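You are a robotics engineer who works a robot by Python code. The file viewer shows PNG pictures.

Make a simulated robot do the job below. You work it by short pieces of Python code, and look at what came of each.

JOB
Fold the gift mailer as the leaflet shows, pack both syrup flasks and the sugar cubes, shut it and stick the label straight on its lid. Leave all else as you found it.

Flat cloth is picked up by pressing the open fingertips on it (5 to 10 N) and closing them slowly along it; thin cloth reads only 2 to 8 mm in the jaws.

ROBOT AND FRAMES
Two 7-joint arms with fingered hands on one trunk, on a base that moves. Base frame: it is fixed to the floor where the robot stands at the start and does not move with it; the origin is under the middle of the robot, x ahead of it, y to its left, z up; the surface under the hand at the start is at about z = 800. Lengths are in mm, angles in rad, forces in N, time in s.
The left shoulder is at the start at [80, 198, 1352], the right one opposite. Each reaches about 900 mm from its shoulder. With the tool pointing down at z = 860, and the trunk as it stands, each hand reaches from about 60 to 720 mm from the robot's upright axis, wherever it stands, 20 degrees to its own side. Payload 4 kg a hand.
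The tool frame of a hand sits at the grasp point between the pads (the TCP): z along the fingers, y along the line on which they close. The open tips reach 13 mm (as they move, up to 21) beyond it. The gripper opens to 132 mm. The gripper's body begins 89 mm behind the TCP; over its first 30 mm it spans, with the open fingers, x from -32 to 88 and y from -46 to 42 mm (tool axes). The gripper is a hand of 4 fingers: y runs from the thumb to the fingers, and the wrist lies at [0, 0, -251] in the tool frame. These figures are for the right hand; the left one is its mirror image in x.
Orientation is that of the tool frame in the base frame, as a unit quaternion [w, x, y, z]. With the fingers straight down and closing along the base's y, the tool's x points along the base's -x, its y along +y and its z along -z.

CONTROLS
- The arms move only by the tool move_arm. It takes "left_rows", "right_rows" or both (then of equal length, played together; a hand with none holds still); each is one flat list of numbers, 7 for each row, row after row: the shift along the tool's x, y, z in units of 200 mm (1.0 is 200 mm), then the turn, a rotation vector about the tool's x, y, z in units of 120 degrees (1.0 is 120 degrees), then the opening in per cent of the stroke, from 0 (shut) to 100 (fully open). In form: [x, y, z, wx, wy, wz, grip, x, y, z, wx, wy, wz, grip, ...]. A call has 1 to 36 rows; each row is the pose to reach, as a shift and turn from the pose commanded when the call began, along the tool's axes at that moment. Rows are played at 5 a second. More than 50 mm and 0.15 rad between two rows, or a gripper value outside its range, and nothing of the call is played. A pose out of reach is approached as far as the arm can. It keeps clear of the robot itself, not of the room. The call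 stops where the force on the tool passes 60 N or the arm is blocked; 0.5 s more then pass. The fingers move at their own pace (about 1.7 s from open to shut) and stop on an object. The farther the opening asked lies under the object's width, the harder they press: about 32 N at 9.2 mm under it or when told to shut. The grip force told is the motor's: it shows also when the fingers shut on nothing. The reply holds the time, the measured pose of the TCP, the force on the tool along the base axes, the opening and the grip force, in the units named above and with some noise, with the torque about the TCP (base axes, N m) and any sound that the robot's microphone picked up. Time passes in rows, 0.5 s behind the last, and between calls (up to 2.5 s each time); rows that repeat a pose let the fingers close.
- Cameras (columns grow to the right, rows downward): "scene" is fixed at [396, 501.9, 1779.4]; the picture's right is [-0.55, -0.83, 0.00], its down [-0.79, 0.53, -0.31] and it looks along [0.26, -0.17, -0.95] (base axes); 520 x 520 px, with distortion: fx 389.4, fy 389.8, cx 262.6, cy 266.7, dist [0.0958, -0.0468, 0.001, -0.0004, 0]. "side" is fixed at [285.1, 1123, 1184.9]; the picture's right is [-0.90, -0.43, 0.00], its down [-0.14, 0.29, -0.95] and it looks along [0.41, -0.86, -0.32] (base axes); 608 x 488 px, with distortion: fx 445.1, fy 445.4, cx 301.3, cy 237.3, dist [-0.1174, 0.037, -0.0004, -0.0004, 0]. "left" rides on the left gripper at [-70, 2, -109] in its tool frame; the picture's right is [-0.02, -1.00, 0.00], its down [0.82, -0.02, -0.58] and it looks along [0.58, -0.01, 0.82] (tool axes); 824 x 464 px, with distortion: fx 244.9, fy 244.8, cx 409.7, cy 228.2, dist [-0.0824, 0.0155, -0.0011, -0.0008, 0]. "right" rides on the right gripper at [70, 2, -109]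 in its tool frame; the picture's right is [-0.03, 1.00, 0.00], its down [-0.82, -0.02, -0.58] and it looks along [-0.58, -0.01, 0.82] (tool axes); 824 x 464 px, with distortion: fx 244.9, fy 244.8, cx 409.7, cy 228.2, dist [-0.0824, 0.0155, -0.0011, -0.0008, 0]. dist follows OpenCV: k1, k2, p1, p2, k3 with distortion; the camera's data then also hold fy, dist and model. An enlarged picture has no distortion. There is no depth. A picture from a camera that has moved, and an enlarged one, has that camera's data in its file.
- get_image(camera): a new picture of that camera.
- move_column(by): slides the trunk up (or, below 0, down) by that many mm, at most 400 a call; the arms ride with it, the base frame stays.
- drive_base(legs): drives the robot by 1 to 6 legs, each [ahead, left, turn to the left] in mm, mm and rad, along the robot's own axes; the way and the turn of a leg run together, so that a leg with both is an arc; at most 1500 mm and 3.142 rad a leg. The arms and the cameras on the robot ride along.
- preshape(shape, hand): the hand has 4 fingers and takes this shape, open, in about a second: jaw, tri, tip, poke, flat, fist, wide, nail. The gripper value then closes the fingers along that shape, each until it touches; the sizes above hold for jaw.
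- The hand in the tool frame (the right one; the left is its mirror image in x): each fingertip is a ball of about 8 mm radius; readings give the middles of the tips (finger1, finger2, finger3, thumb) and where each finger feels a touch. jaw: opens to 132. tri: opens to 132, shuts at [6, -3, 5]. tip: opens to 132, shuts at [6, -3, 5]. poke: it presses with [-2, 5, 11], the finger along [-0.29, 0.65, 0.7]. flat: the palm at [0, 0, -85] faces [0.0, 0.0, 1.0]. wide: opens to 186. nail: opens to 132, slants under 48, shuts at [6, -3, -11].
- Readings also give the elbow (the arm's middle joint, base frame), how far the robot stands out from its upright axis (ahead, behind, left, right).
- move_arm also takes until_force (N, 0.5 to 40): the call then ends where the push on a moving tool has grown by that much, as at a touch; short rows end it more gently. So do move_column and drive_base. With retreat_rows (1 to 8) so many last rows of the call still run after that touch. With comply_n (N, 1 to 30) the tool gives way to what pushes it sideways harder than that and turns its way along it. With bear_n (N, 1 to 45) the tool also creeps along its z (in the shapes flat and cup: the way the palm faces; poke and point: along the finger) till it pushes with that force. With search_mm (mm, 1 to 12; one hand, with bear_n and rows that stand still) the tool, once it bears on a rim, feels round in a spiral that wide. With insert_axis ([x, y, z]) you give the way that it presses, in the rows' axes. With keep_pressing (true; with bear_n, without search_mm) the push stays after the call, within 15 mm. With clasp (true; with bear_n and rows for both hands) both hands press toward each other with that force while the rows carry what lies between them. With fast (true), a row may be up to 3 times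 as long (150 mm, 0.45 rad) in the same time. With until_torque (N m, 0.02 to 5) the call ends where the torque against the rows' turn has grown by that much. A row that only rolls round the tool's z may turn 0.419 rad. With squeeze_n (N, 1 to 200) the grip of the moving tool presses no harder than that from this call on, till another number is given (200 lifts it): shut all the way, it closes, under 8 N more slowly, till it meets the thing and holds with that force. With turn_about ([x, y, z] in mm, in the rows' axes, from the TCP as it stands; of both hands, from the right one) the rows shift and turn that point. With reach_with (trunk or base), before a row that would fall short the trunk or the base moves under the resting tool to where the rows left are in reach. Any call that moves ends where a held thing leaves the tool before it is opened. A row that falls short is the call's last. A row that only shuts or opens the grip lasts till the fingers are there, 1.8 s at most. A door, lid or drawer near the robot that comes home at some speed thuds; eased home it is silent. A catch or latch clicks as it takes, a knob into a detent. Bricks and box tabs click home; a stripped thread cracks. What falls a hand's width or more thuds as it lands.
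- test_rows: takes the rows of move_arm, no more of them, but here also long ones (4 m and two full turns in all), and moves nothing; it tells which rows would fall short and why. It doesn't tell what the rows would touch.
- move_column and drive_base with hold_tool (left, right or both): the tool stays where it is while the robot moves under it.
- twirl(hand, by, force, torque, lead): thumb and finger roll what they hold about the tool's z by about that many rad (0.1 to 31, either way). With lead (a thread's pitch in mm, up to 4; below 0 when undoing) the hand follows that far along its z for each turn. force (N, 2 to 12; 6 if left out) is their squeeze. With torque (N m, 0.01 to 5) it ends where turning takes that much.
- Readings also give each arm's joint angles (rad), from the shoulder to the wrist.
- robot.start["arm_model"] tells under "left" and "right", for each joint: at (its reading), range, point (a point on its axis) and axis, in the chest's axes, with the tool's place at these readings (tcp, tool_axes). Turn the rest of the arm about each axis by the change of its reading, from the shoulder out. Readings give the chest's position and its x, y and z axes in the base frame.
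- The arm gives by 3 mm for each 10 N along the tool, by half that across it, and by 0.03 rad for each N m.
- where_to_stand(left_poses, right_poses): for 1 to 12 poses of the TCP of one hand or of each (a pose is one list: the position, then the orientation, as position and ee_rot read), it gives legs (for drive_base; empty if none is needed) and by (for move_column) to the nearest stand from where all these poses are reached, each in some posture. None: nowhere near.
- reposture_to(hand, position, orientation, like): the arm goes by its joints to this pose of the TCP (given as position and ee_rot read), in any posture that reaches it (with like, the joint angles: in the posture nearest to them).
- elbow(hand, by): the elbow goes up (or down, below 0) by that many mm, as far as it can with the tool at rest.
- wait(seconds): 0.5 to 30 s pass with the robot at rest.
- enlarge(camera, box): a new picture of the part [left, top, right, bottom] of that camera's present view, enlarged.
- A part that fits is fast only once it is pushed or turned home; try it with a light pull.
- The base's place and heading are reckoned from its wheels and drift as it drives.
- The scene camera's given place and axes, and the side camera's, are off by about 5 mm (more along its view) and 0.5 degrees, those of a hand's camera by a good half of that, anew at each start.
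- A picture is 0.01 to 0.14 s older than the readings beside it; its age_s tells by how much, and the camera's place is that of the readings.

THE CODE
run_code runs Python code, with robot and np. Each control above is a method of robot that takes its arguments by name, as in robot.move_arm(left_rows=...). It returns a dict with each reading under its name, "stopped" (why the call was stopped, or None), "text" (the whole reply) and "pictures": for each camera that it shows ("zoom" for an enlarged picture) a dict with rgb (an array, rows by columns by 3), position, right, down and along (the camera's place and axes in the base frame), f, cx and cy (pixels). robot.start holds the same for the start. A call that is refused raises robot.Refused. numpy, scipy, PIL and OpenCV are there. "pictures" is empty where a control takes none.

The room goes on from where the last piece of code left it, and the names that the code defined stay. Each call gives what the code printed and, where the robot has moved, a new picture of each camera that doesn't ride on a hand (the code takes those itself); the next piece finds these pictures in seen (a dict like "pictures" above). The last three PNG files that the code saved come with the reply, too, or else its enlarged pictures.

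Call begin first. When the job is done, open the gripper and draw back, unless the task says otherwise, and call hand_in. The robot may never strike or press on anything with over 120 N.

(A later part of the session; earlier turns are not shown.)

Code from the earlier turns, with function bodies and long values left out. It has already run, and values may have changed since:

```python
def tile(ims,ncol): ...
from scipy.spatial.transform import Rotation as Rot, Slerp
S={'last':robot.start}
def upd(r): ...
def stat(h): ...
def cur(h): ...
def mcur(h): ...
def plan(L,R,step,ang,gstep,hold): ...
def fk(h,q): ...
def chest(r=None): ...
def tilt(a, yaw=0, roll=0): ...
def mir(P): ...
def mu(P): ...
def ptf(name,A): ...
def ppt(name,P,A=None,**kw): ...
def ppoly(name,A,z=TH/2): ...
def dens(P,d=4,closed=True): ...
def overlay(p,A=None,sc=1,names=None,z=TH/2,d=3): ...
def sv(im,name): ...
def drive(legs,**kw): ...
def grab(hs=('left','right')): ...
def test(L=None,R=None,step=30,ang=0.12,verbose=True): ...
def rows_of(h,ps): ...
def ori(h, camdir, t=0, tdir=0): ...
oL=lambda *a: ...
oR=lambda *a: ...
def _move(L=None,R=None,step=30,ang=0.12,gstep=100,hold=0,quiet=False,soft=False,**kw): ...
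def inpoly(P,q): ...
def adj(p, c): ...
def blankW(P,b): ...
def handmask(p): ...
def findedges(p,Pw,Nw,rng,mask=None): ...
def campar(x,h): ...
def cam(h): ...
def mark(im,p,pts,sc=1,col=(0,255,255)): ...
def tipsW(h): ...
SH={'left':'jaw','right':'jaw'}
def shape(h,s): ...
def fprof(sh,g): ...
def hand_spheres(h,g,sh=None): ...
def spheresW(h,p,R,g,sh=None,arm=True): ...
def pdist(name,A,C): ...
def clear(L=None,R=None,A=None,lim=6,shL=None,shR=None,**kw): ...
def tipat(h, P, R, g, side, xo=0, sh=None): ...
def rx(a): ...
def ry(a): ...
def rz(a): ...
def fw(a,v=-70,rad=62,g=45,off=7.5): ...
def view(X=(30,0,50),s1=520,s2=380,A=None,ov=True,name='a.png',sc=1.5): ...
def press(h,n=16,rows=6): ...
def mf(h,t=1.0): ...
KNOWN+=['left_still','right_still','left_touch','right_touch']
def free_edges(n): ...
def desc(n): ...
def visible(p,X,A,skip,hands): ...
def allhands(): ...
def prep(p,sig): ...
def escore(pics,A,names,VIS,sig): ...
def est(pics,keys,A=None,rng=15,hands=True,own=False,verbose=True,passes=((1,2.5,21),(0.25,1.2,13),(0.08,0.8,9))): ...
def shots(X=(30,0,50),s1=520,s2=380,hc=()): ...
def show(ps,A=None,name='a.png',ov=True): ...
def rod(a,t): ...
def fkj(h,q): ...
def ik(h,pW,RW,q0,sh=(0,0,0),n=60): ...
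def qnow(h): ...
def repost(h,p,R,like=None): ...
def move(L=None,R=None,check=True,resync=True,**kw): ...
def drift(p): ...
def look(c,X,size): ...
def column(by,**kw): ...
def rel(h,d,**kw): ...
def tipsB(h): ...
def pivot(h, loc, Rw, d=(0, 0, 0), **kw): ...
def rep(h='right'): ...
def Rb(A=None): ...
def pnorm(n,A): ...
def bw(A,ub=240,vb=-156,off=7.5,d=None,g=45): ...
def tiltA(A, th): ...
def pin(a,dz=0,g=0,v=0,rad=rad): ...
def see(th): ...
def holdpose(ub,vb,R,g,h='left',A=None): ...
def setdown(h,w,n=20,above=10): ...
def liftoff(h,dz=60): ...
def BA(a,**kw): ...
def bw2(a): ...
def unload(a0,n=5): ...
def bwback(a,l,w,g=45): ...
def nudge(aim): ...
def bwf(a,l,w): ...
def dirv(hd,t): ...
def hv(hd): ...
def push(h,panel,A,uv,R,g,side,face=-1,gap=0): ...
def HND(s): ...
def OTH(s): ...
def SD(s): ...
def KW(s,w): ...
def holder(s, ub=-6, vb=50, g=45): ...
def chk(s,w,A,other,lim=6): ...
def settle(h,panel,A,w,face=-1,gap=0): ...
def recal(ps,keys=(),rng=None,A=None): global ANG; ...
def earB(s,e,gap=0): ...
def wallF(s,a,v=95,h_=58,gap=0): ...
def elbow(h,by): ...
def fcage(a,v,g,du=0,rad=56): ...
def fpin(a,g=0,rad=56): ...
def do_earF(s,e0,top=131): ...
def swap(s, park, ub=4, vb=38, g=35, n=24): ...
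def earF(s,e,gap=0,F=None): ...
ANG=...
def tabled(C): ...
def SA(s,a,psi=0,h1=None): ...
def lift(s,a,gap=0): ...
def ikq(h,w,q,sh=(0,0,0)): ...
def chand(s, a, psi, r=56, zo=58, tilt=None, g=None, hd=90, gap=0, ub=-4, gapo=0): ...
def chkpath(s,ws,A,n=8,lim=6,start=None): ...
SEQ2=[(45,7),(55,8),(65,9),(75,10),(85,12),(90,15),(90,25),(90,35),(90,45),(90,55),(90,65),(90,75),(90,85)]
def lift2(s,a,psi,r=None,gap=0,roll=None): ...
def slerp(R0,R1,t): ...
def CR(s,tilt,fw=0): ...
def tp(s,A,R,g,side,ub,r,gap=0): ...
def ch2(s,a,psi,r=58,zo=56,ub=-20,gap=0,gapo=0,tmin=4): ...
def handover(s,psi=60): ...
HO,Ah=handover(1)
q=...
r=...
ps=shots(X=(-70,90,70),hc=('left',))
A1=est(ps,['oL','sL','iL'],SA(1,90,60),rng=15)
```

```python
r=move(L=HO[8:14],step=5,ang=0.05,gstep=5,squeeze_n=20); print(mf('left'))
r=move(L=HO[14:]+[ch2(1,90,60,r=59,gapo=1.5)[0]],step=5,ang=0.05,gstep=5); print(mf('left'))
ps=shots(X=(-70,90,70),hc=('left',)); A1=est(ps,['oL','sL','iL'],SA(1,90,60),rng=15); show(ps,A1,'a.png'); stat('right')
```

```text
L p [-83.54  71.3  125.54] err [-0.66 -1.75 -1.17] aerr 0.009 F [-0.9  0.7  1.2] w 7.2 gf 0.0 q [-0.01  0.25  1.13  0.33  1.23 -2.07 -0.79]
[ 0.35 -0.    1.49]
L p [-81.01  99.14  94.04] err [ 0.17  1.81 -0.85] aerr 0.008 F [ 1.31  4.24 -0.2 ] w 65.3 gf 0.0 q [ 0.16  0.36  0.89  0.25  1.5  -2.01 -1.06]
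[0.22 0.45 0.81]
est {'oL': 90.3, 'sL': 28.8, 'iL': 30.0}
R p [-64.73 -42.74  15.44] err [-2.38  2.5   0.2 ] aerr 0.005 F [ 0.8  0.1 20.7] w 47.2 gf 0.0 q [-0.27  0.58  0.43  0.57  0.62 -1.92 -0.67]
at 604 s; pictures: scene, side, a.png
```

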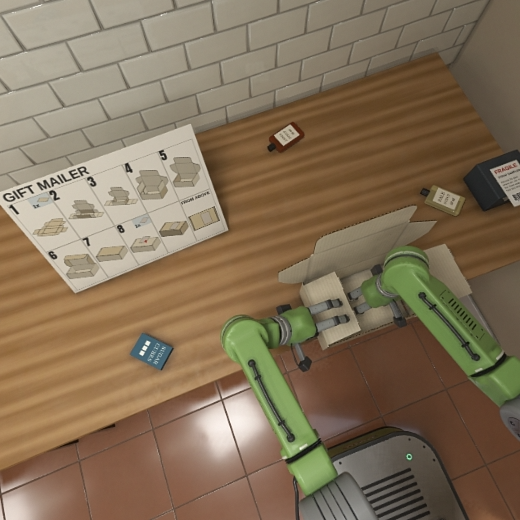

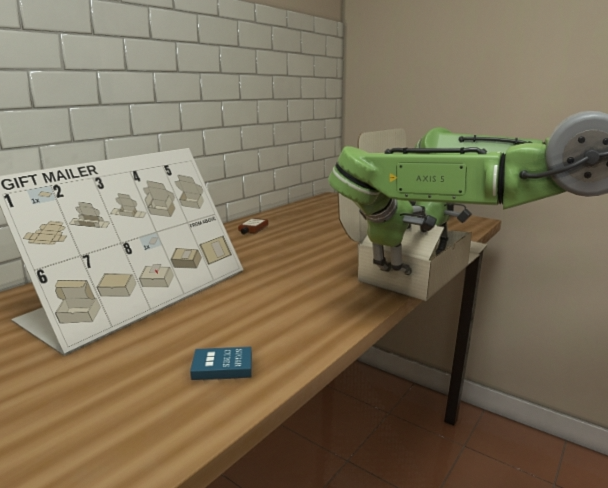

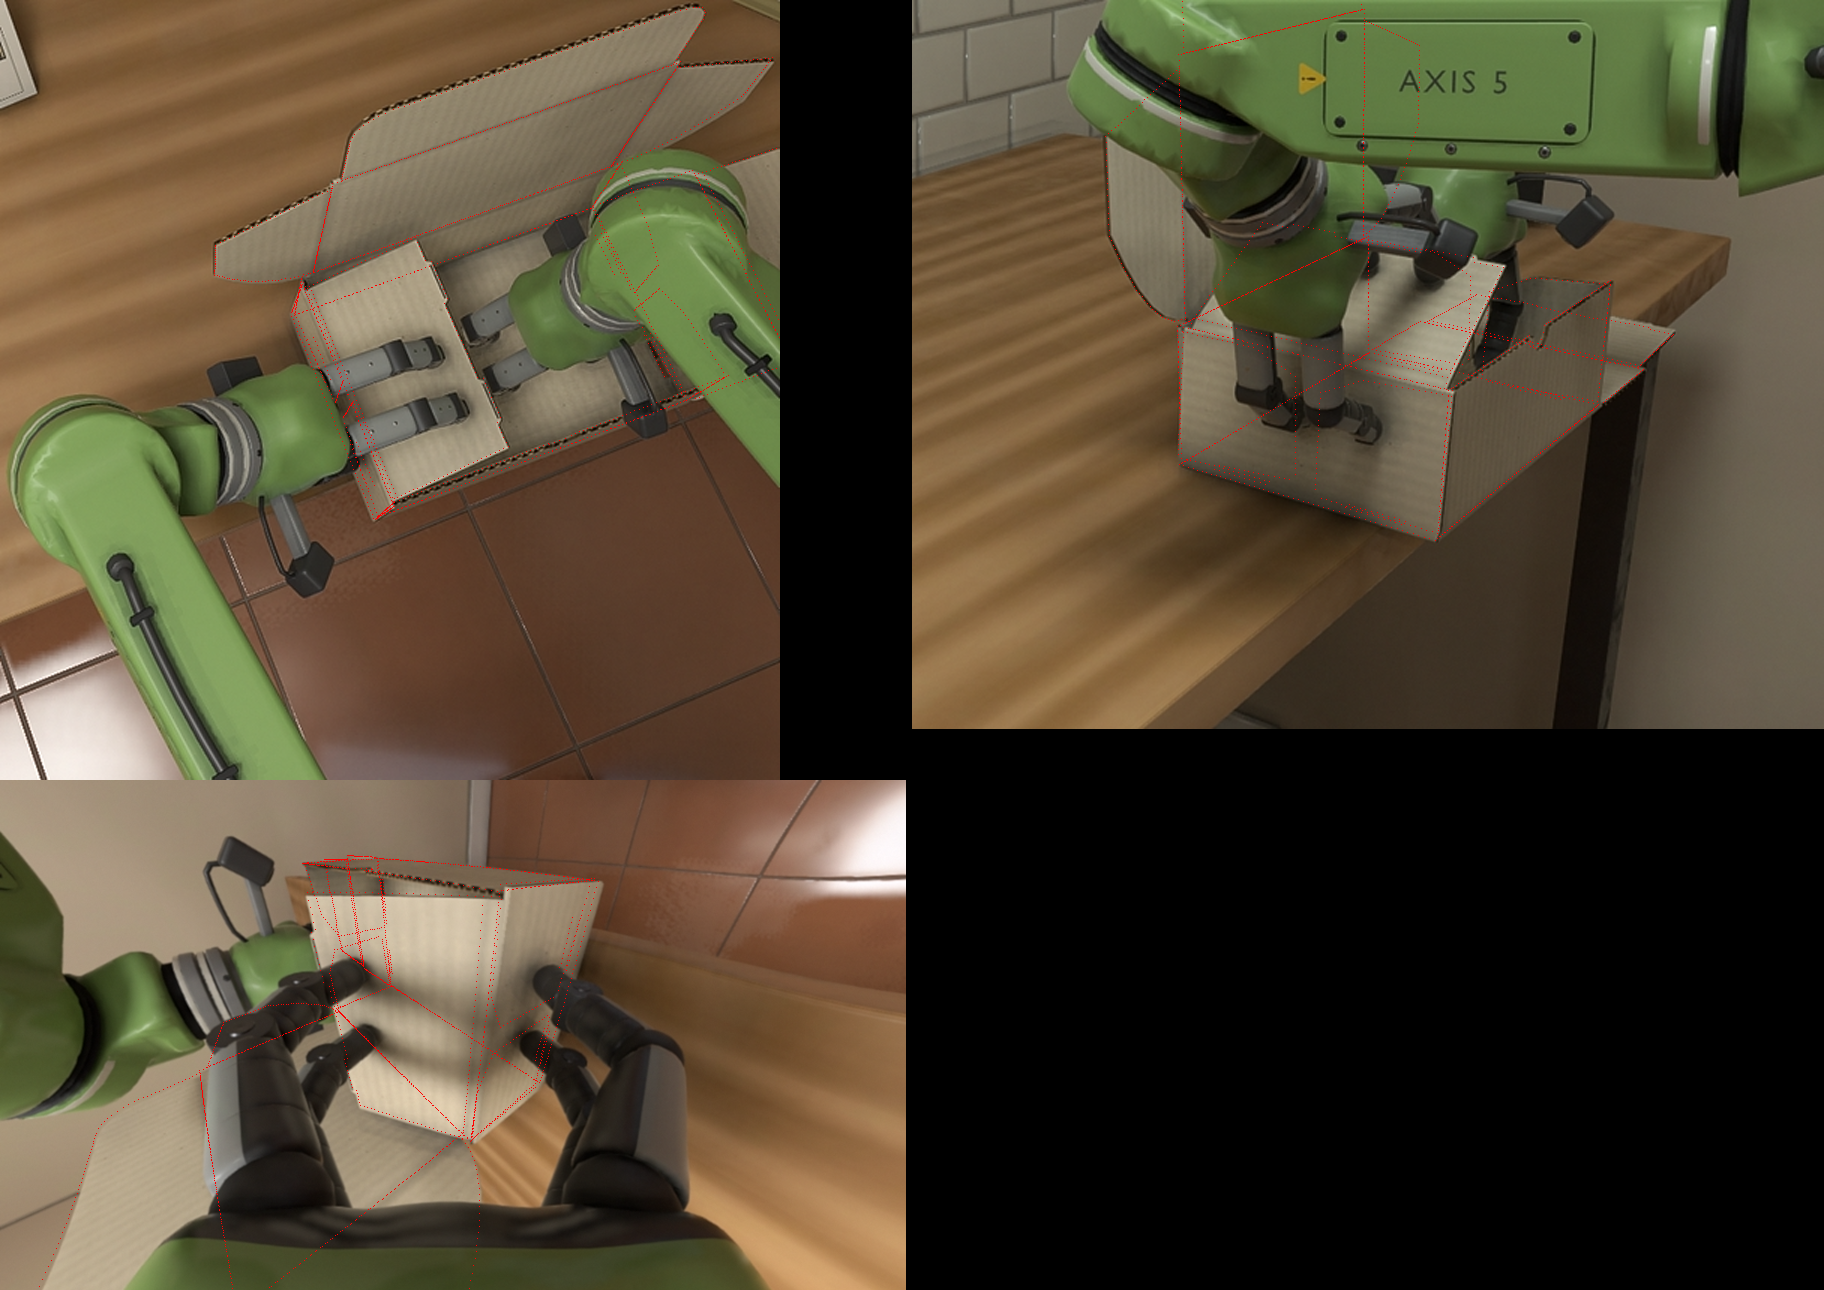

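```python
r=upd(robot.wait(seconds=0.5)); print(r['text']); print(cur('left')[2])
```

```text
time_s: 604.5
left_position: [447.7, 286.9, 896.0]
left_ee_rot: [0.408, 0.905, -0.11, -0.049]
left_contact_force: [-0.2, 0.1, 1.4]
left_mean force: [-0.06, -0.16, 1.39]
left_torque: [-0.07, -0.01, 0.03]
left_width: 76.3
left_grip_force: 0.1
left_shape: jaw
left_fingertips: [[-18.5, 45.9, 4.7], [18.8, 44.8, 4.3], [17.9, -46.6, 4.1], [-17.8, -46.6, 5.4]]
left_touch: [-, [18.1, 46.1, 14.6], -, -]
left_joint angles: [0.161, 0.363, 0.887, 0.248, 1.503, -2.009, -1.065]
left_elbow: [189.3, 492.6, 1121.5]
right_position: [429.6, 145.7, 817.3]
right_ee_rot: [0.006, 0.125, 0.992, 0.001]
right_contact_force: [0.5, -0.7, 20.9]
right_mean force: [0.37, -0.44, 20.73]
right_still pressing with: 20
right_torque: [0.19, 0.06, -0.04]
right_width: 47.2
right_grip_force: 0.1
right_shape: jaw
right_fingertips: [[18.7, 31.0, 5.3], [-18.2, 30.4, 5.4], [-17.6, -31.2, 5.4], [18.4, -31.2, 4.9]]
right_touch: [[21.2, 31.3, 13.5], -, [-15.9, -31.2, 14.4], -]
right_joint angles: [-0.269, 0.583, 0.433, 0.574, 0.623, -1.923, -0.67]
right_elbow: [121.1, 138.1, 1098.5]
trunk travel left (down, up): [-706.0, 134.0]
robot x, y, heading: [-163.8, 342.7, -0.242]
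stands out: [682.0, 275.0, 338.0, 280.0]
chest position: [-162.7, 339.6, 1297.8]
chest axes: [[0.971, -0.2391, -0.0007], [0.2391, 0.971, -0.0007], [0.0008, 0.0005, 1.0]]
stops so far: 6
57.15718542543456
at 605 s; pictures: scene, side
```

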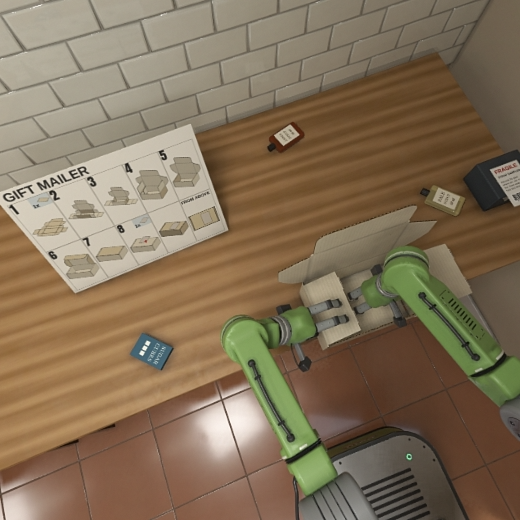

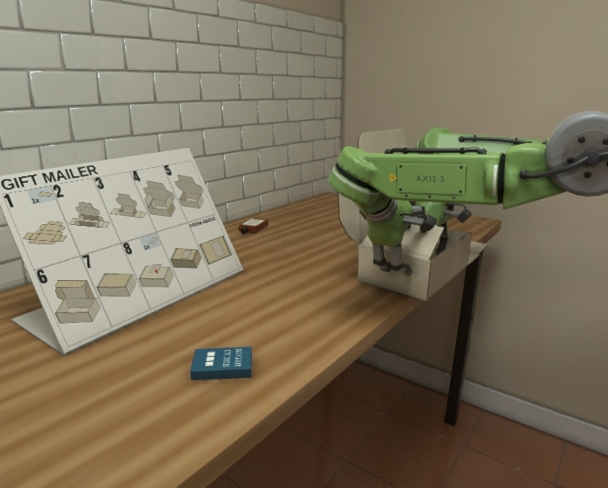

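```python
def rollrows(s,p0,p1,g0,dp=4,gapo=0.8,ub=-20,a=90):
    out=[]; g=g0; h=HND(s)
    for psi in np.linspace(p0,p1,int(round(abs(p1-p0)/dp))+1)[1:]:
        w,A,tl=ch2(s,a,psi,r=np.interp(psi,[60,130,180],[59,56,48]),gapo=gapo,ub=ub)
        if abs(w[2]-g)>=2.7: g=w[2]
        t=fprof(SH[h],w[2])[2]; Po=w[0]+w[1].apply([0,-t[0],t[1]])
        out.append((tipat(h,Po,w[1],g,-1),w[1],g))
    return out
ws=rollrows(1,60,124,cur('left')[2]); print([round(w[2],1) for w in ws])
r=move(L=ws,step=6,ang=0.07); print(mf('left'),S['last']['left_width'],S['last']['left_touch'],S['last']['left_grip_force'])
ps=shots(X=(-70,90,60),hc=('left',)); A1=est(ps,['oL','sL','iL'],SA(1,90,124),rng=15); show(ps,A1,'a.png'); stat('right')
```

```text
[57.2, 57.2, 57.2, 53.6, 53.6, 53.6, 50.6, 50.6, 50.6, 47.1, 47.1, 47.1, 43.1, 43.1, 40.3, 40.3]
L p [-81.53  87.57  65.24] err [-0.44 -1.36  0.34] aerr 0.005 F [0.58 0.97 3.1 ] w 53.1 gf 0.1 q [-0.18  0.33  0.98  0.34  0.73 -2.   -0.72]
[0.29 0.02 2.1 ] 53.1 [None, [17.5, 31.0, 12.7], None, None] 0.1
est {'oL': 90.0, 'sL': 58.0, 'iL': 60.5}
R p [-64.56 -43.84  16.04] err [-2.21  1.41  0.8 ] aerr 0.005 F [ 0.8   0.51 20.  ] w 47.2 gf 0.1 q [-0.27  0.58  0.43  0.58  0.63 -1.92 -0.67]
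at 609 s; pictures: scene, side, a.png
```

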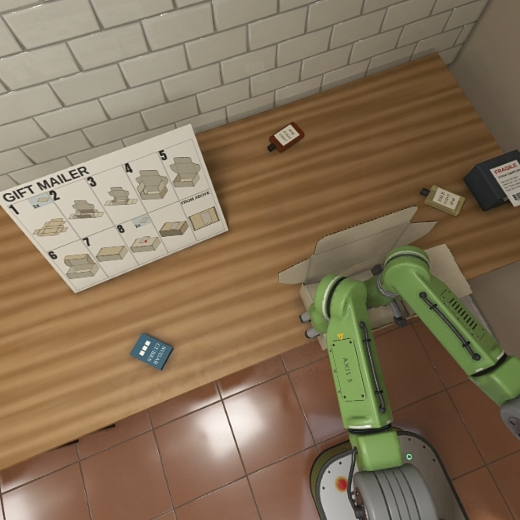

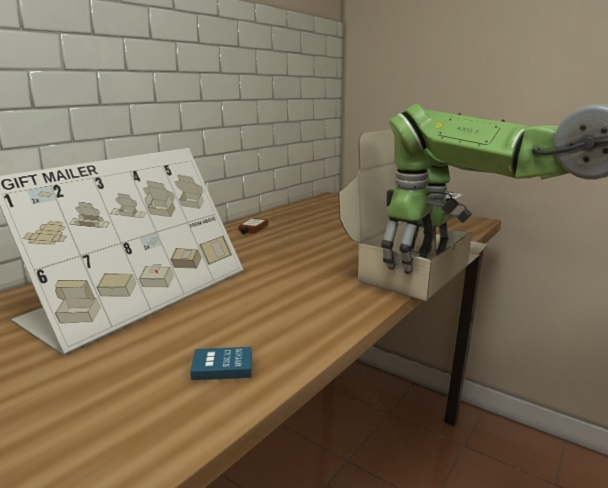

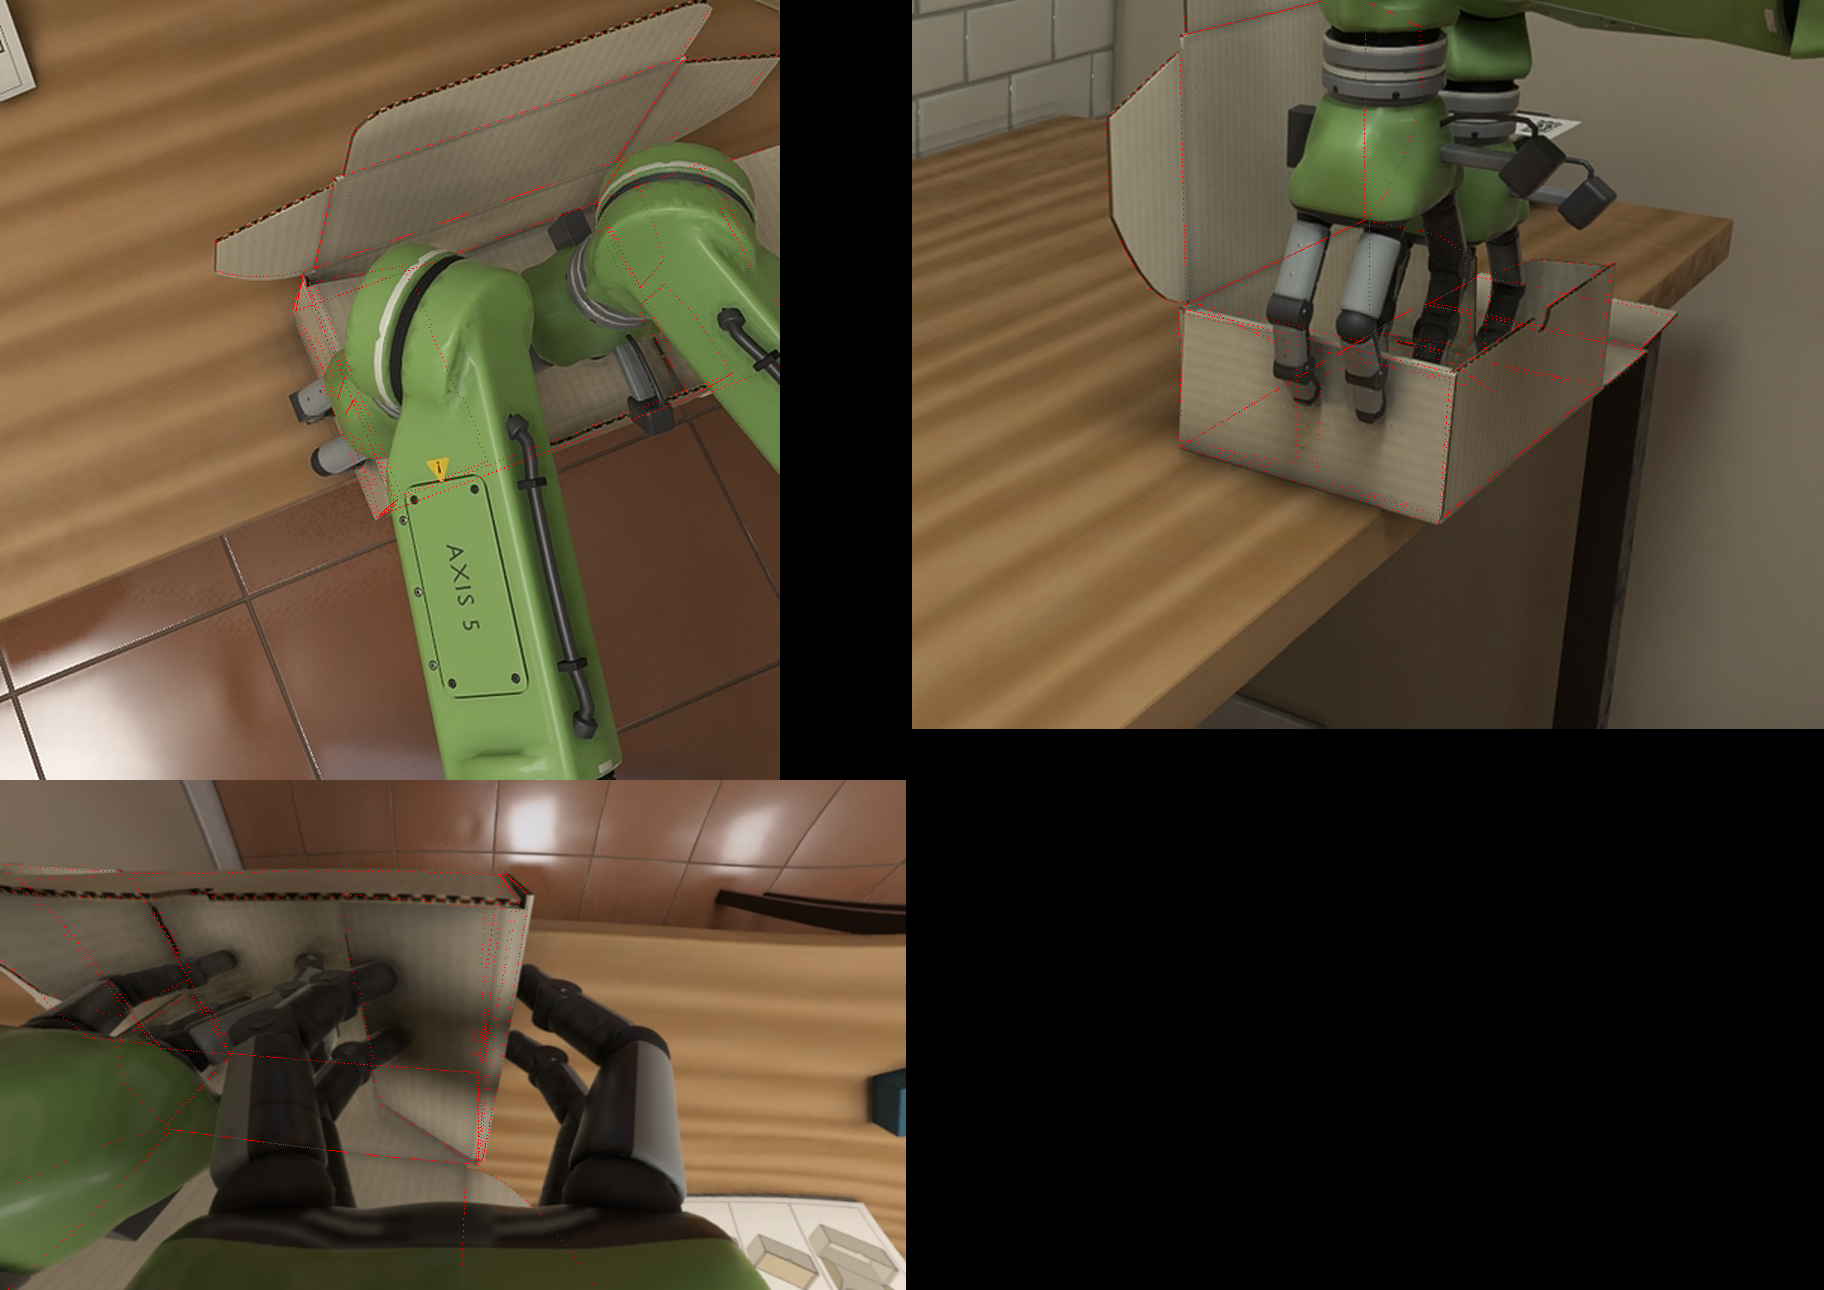

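```python
ws=rollrows(1,124,162,cur('left')[2],dp=3,gapo=0.3); print([round(w[2],1) for w in ws])
r=move(L=ws,step=6,ang=0.07); print(mf('left'),S['last']['left_width'],S['last']['left_touch'],S['last']['left_grip_force'])
ps=shots(X=(-70,90,50),hc=('left','right')); A1=est(ps,['oL','sL','iL'],SA(1,90,160),rng=15); show(ps,A1,'a.png'); stat('right')
```

```text
[37.4, 37.4, 37.4, 33.5, 33.5, 30.4, 30.4, 27.3, 27.3, 24.2, 24.2, 20.9, 20.9]
L p [-82.52 101.86  44.84] err [-1.35 -0.02  2.11] aerr 0.009 F [-2.13  2.35  9.6 ] w 27.3 gf 5.9 q [-0.16  0.32  0.93  0.36  0.7  -1.95 -0.77]
[-0.67  0.53  3.49] 25.5 [[-18.4, 10.1, 6.4], [18.2, 9.7, 6.0], [17.5, -13.5, 5.3], [-18.1, -13.6, 4.7]] 2.6
est {'oL': 90.6, 'sL': 77.6, 'iL': 80.0}
R p [-64.71 -43.67  15.74] err [-2.35  1.58  0.5 ] aerr 0.007 F [ 1.65  0.41 19.7 ] w 47.4 gf 0.1 q [-0.27  0.58  0.44  0.58  0.62 -1.92 -0.67]
at 613 s; pictures: scene, side, a.png
```

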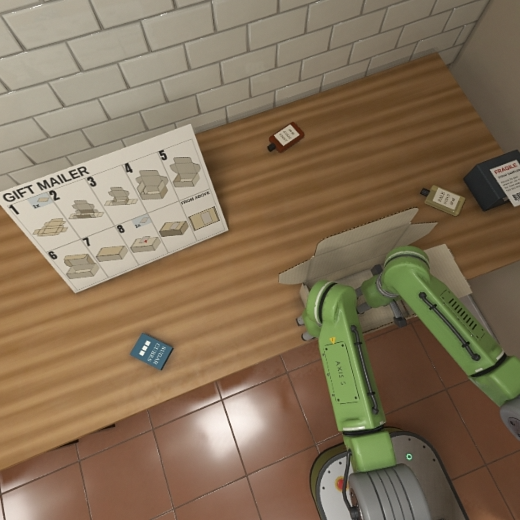

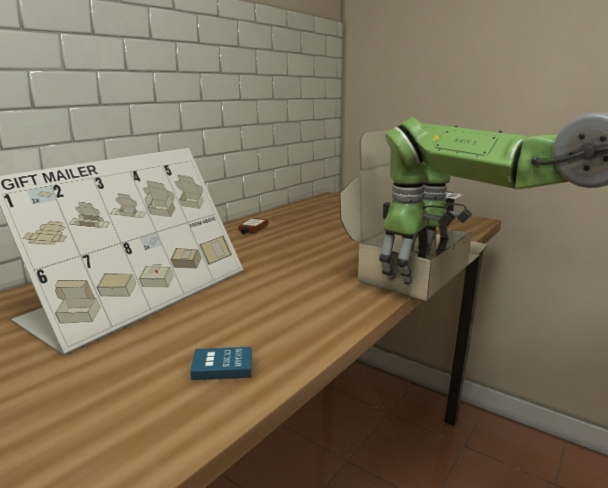

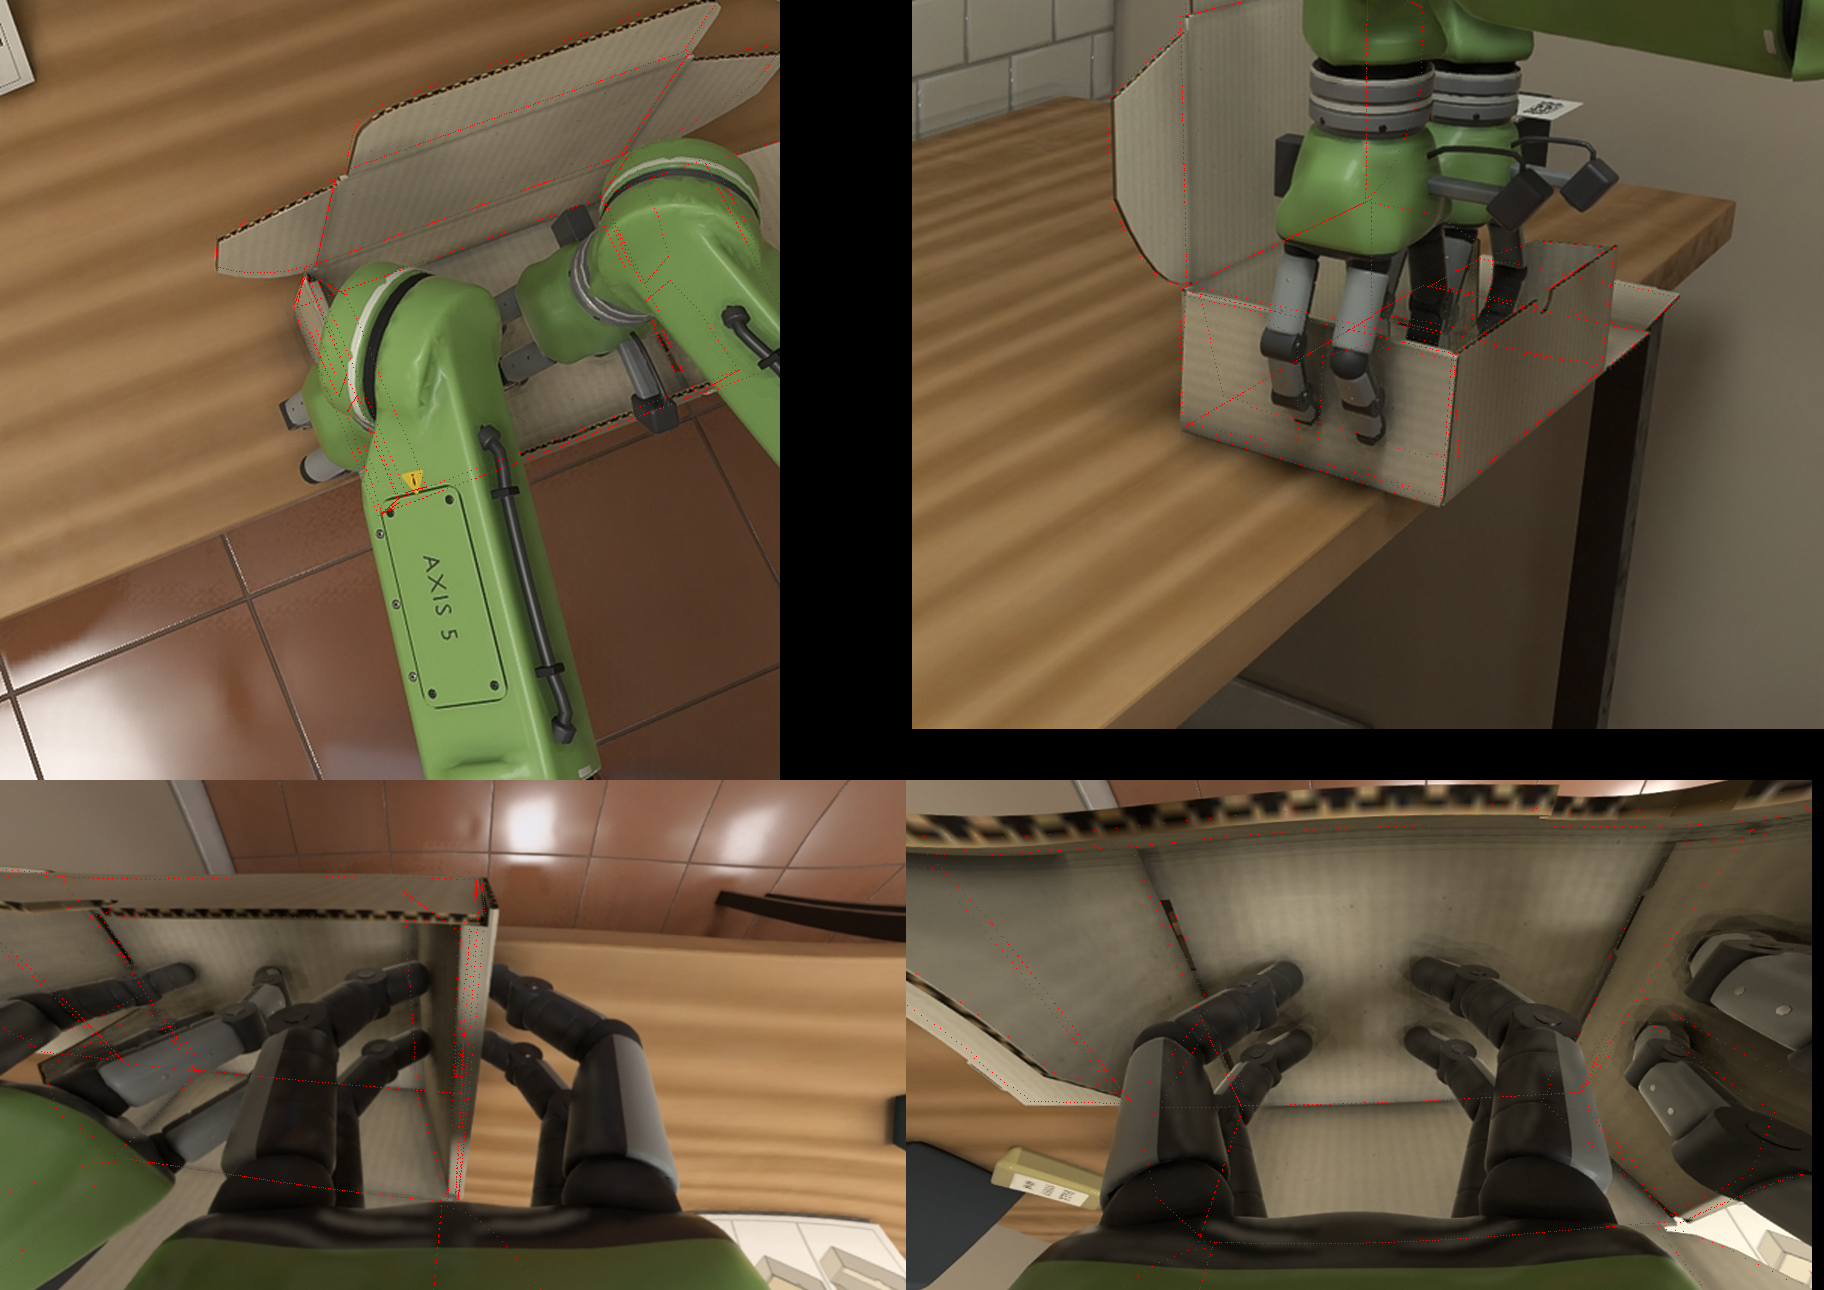

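```python
ws=rollrows(1,162,180,cur('left')[2],dp=2.2,gapo=0.0); print([round(w[2],1) for w in ws])
ws=[(np.array([w[0][0],w[0][1],max(w[0][2],42)]),w[1],w[2]) for w in ws]
r=move(L=ws,step=6,ang=0.07,hold=2); print(mf('left'),S['last']['left_width'],S['last']['left_touch'],S['last']['left_grip_force']); print([l for l in r['text'].split('\n') if 'sound' in l or 'click' in l or 'hear' in l])
ps=shots(X=(-70,90,50),hc=('left','right')); show(ps,SA(1,90,180),'a.png'); stat('right')
```

```text
[17.8, 17.8, 17.8, 13.8, 13.8, 13.8, 9.9, 9.9]
L p [-82.18 107.92  39.34] err [-0.95 -1.7  -2.66] aerr 0.004 F [ 0.63 -3.35  0.  ] w 19.4 gf 19.5 q [-0.14  0.32  0.93  0.36  0.7  -1.95 -0.79]
[ 0.15 -3.7  -0.14] 19.4 [[-18.5, 1.2, 1.4], [17.6, 1.9, 0.9], [18.1, -7.2, 2.7], [-17.3, -7.3, 2.5]] 20.0
[]
R p [-64.71 -44.08  16.04] err [-2.35  1.16  0.8 ] aerr 0.007 F [ 0.39  1.33 20.4 ] w 47.0 gf 0.1 q [-0.27  0.58  0.44  0.58  0.62 -1.93 -0.67]
at 617 s; pictures: scene, side, a.png
```

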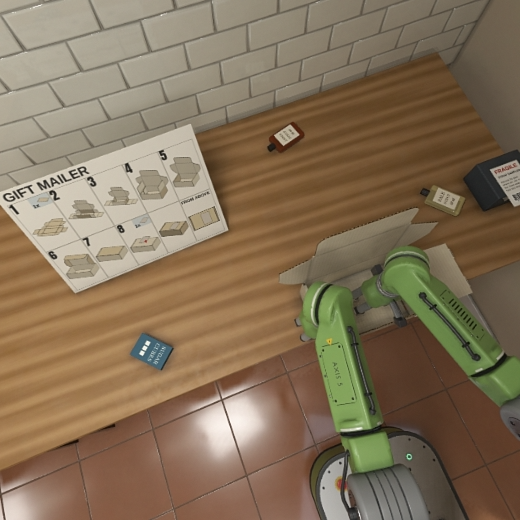

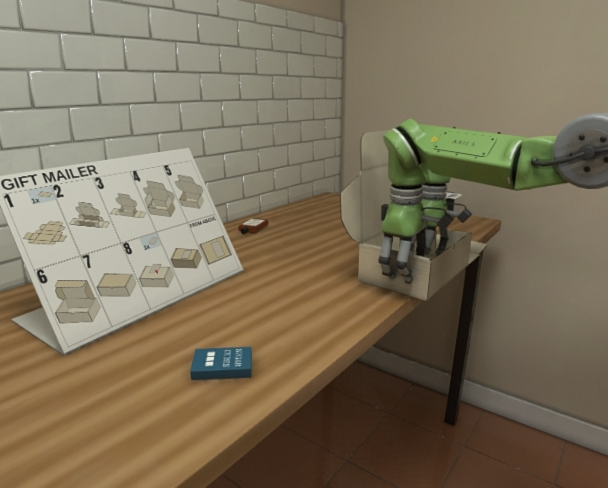

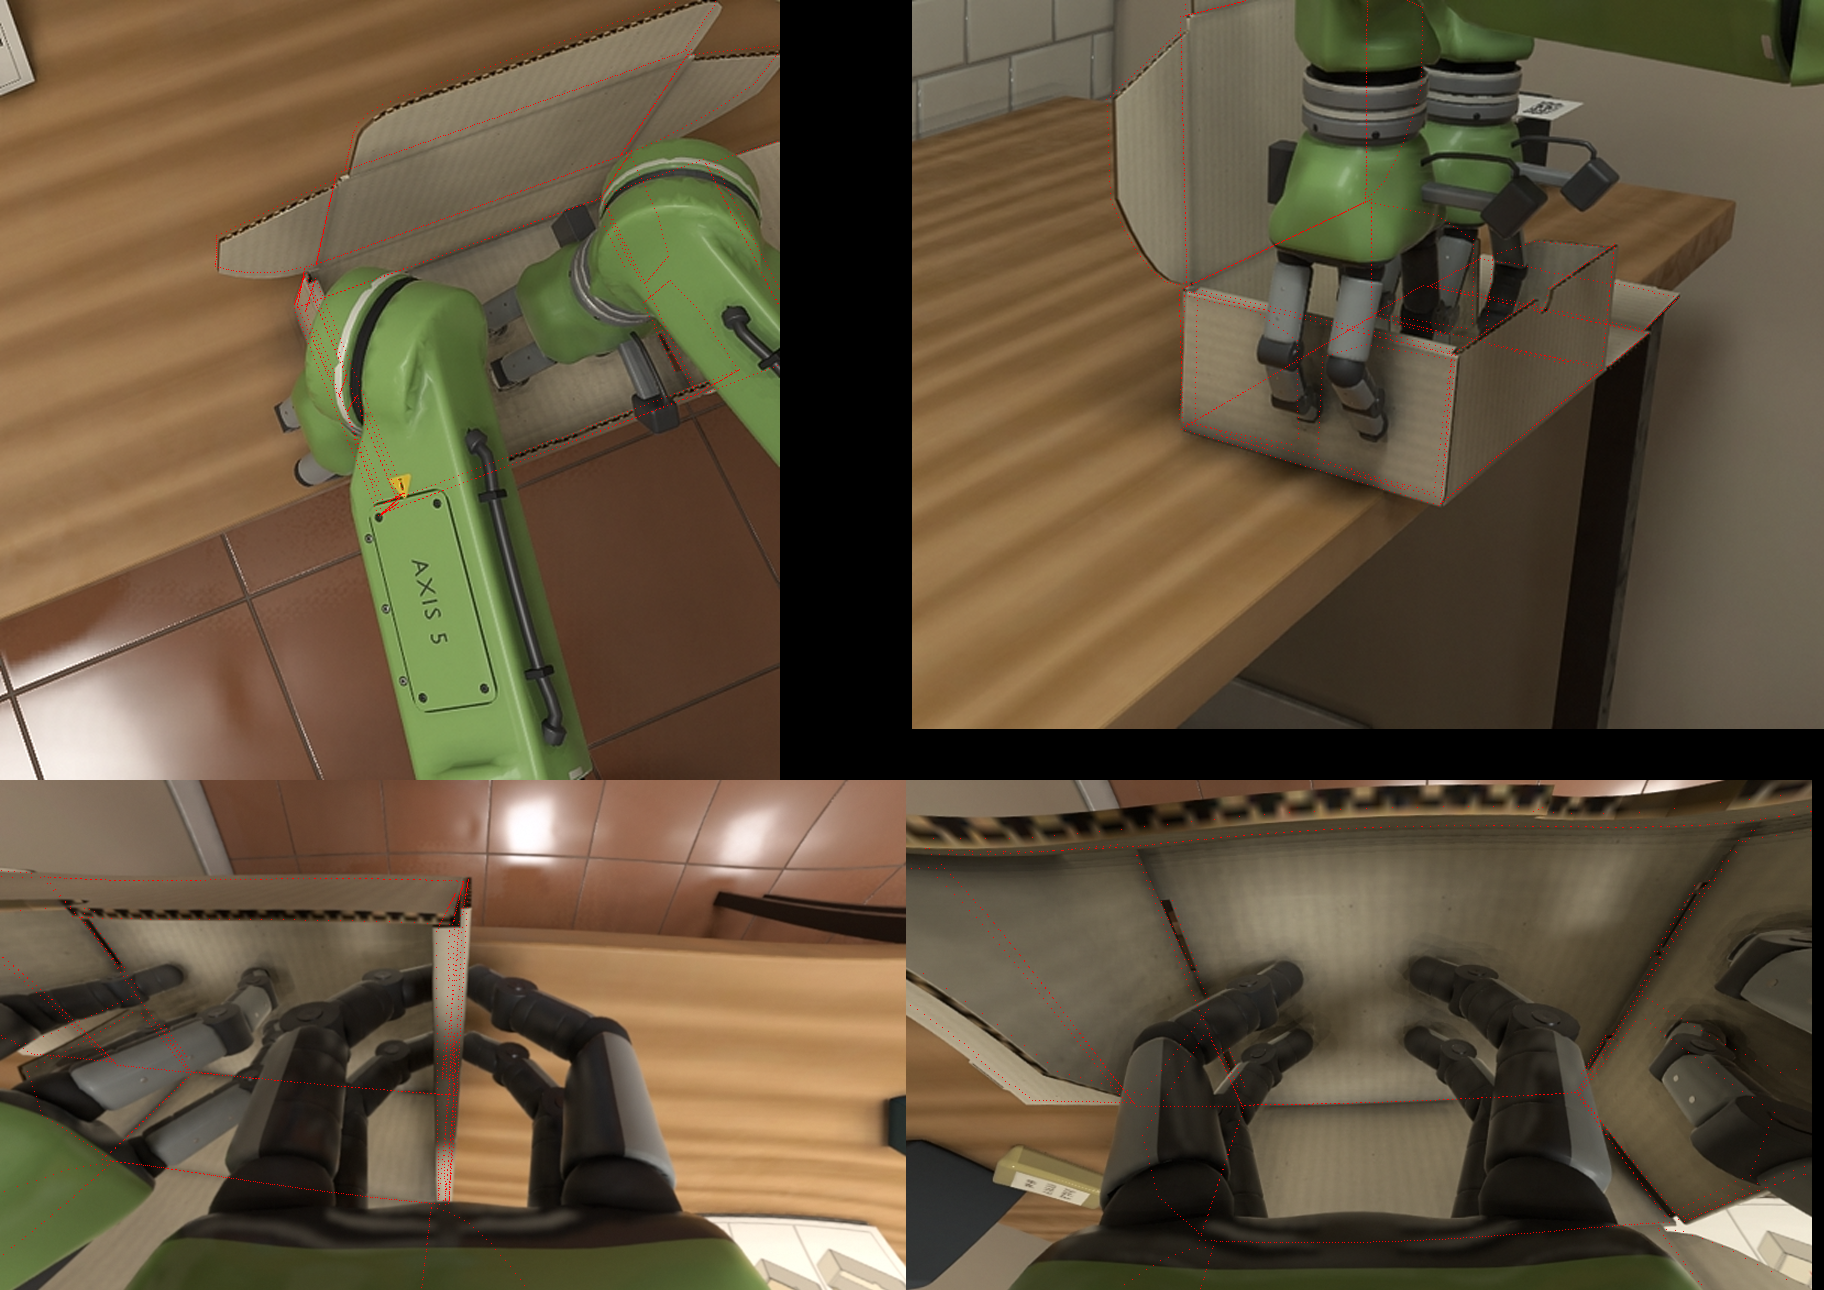

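```python
print(KNOWN); print(S['last']['text'][-600:])
A=SA(1,90,180)
p1=look('right',ppt('base',[-40,113,3],A),60); p2=look('right',ppt('base',[40,113,3],A),60)
sv(tile([p1['rgb'],p2['rgb']],2),'a.png')
```

```text
['time_s', 'left_position', 'left_ee_rot', 'left_contact_force', 'left_torque', 'left_width', 'left_grip_force', 'left_shape', 'left_fingertips', 'left_joint', 'left_elbow', 'right_position', 'right_ee_rot', 'right_contact_force', 'right_torque', 'right_width', 'right_grip_force', 'right_shape', 'right_fingertips', 'right_joint', 'right_elbow', 'trunk travel', 'robot x', 'stands out', 'chest ', 'left_mean', 'right_mean', 'left joints allow', 'right joints allow', 'stops so far', 'left_still', 'right_still', 'left_touch', 'right_touch']
right_width: 47.0
right_grip_force: 0.1
right_shape: jaw
right_fingertips: [[17.6, 31.5, 4.9], [-18.5, 32.6, 5.6], [-18.3, -30.3, 5.2], [18.4, -31.2, 4.9]]
right_touch: [[20.7, 31.5, 13.6], -, [-16.1, -31.2, 14.6], -]
right_joint angles: [-0.269, 0.579, 0.436, 0.578, 0.623, -1.925, -0.668]
right_elbow: [121.1, 138.1, 1098.5]
trunk travel left (down, up): [-706.0, 134.0]
robot x, y, heading: [-163.8, 342.7, -0.242]
stands out: [681.0, 275.0, 275.0, 281.0]
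chest position: [-162.3, 340.0, 1297.9]
chest axes: [[0.971, -0.2391, -0.001], [0.2391, 0.971, 0.0], [0.0009, -0.0002, 1.0]]
stops so far: 6
at 617 s; pictures: a.png
```

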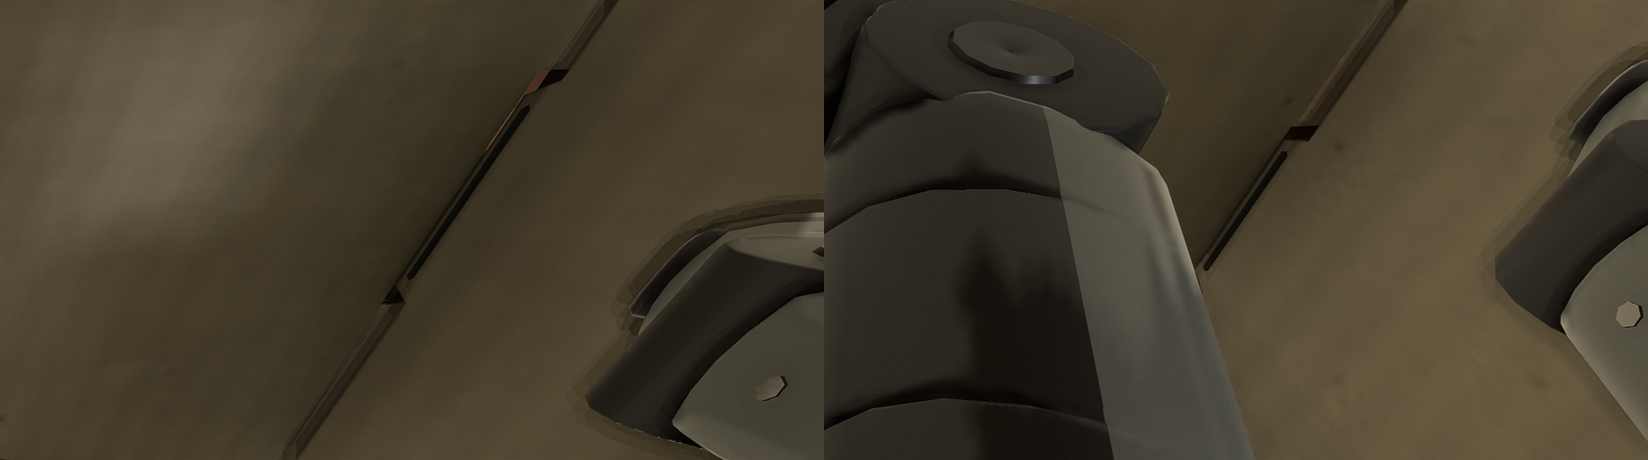

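```python
SND=[]
def upd(r):
    S['last']=r
    for l in r['text'].split('\n'):
        if any(k in l.lower() for k in('sound','click','thud','crack','hear')): SND.append((r.get('time_s'),l)); print('  SOUND:',l)
    return r
p,R=mcur('left'); R=cur('left')[1]
for g in (15,20,28):
    r=move(L=[(p,R,g)],hold=2,resync=False); print(S['last']['left_touch'])
ps=shots(X=(-70,90,50),hc=('left','right')); show(ps,SA(1,90,180),'a.png')
p1=look('right',ppt('base',[-40,113,3],A),60); p2=look('right',ppt('base',[40,113,3],A),60)
sv(tile([p1['rgb'],p2['rgb']],2),'b.png')
```

```text
SOUND: heard: click, click
  >> None | ['heard: click, click']
L p [-82.49 107.94  38.84] err [-0.29 -0.07 -0.5 ] aerr 0.007 F [0.  0.  2.3] w 21.0 gf 0.0 q [-0.15  0.31  0.93  0.37  0.7  -1.94 -0.79]
[[-17.8, 2.2, 1.5], [17.8, 1.4, 1.7], [17.8, -7.3, 3.0], [-17.6, -6.5, 3.0]]
L p [-84.07 106.    37.84] err [-1.87 -2.01 -1.5 ] aerr 0.005 F [0.19 1.7  0.5 ] w 24.0 gf 0.1 q [-0.15  0.31  0.93  0.36  0.7  -1.94 -0.79]
Traceback (most recent call last):
  File "code92", line 9, in <module>
    r=move(L=[(p,R,g)],hold=2,resync=False); print(S['last']['left_touch'])
                                                   ~~~~~~~~~^^^^^^^^^^^^^^
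KeyError: 'left_touch'
at 619 s; pictures: scene, side
```

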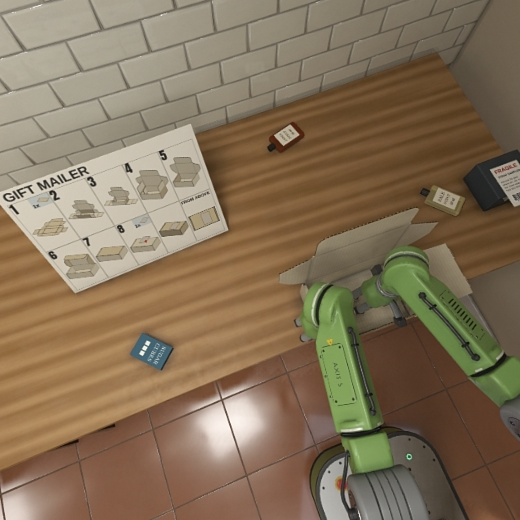

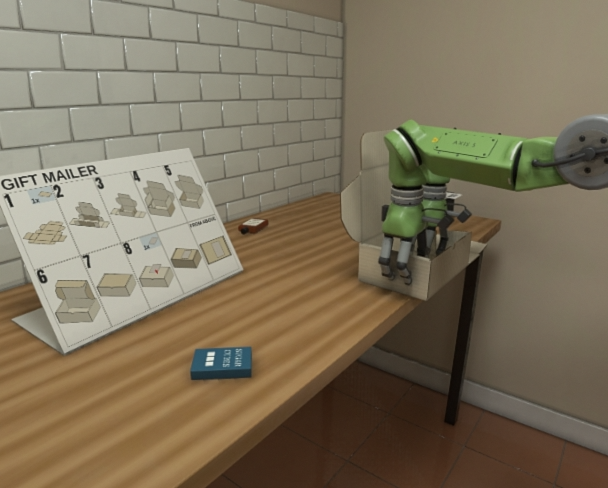

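```python
move(L=[(p+[0,3,0],R,35)],hold=1,resync=False)
move(L=[(p+[0,8,70],R,35),([-100,190,150],oL(-179,10,-90),35)],step=20)
ANG.update(oL=90,sL=90,iL=90)
ps=shots(X=(-70,60,50),hc=('left','right')); A1=est(ps,['x','y','yaw','F','B','lid','oL','sL','iL'],ANG,rng=4); show(ps,A1,'a.png')
```

```text
L p [-83.61 110.35  38.94] err [-1.41 -0.67 -0.4 ] aerr 0.005 F [-0.39 -0.1   1.  ] w 45.6 gf 0.1 q [-0.14  0.31  0.93  0.37  0.7  -1.94 -0.79]
L p [-99.32 191.35 147.54] err [ 0.68  1.35 -2.46] aerr 0.006 F [-0.27  0.24 -0.3 ] w 46.3 gf 0.1 q [ 0.06  0.2   1.32  0.29  1.01 -2.28 -0.75]
est {'x': -60.3, 'y': -9.1, 'yaw': 0.5, 'F': 89.7, 'B': 86.3, 'lid': 0.3, 'oL': 89.3, 'sL': 94.5, 'iL': 91.3}
at 622 s; pictures: scene, side, a.png
```

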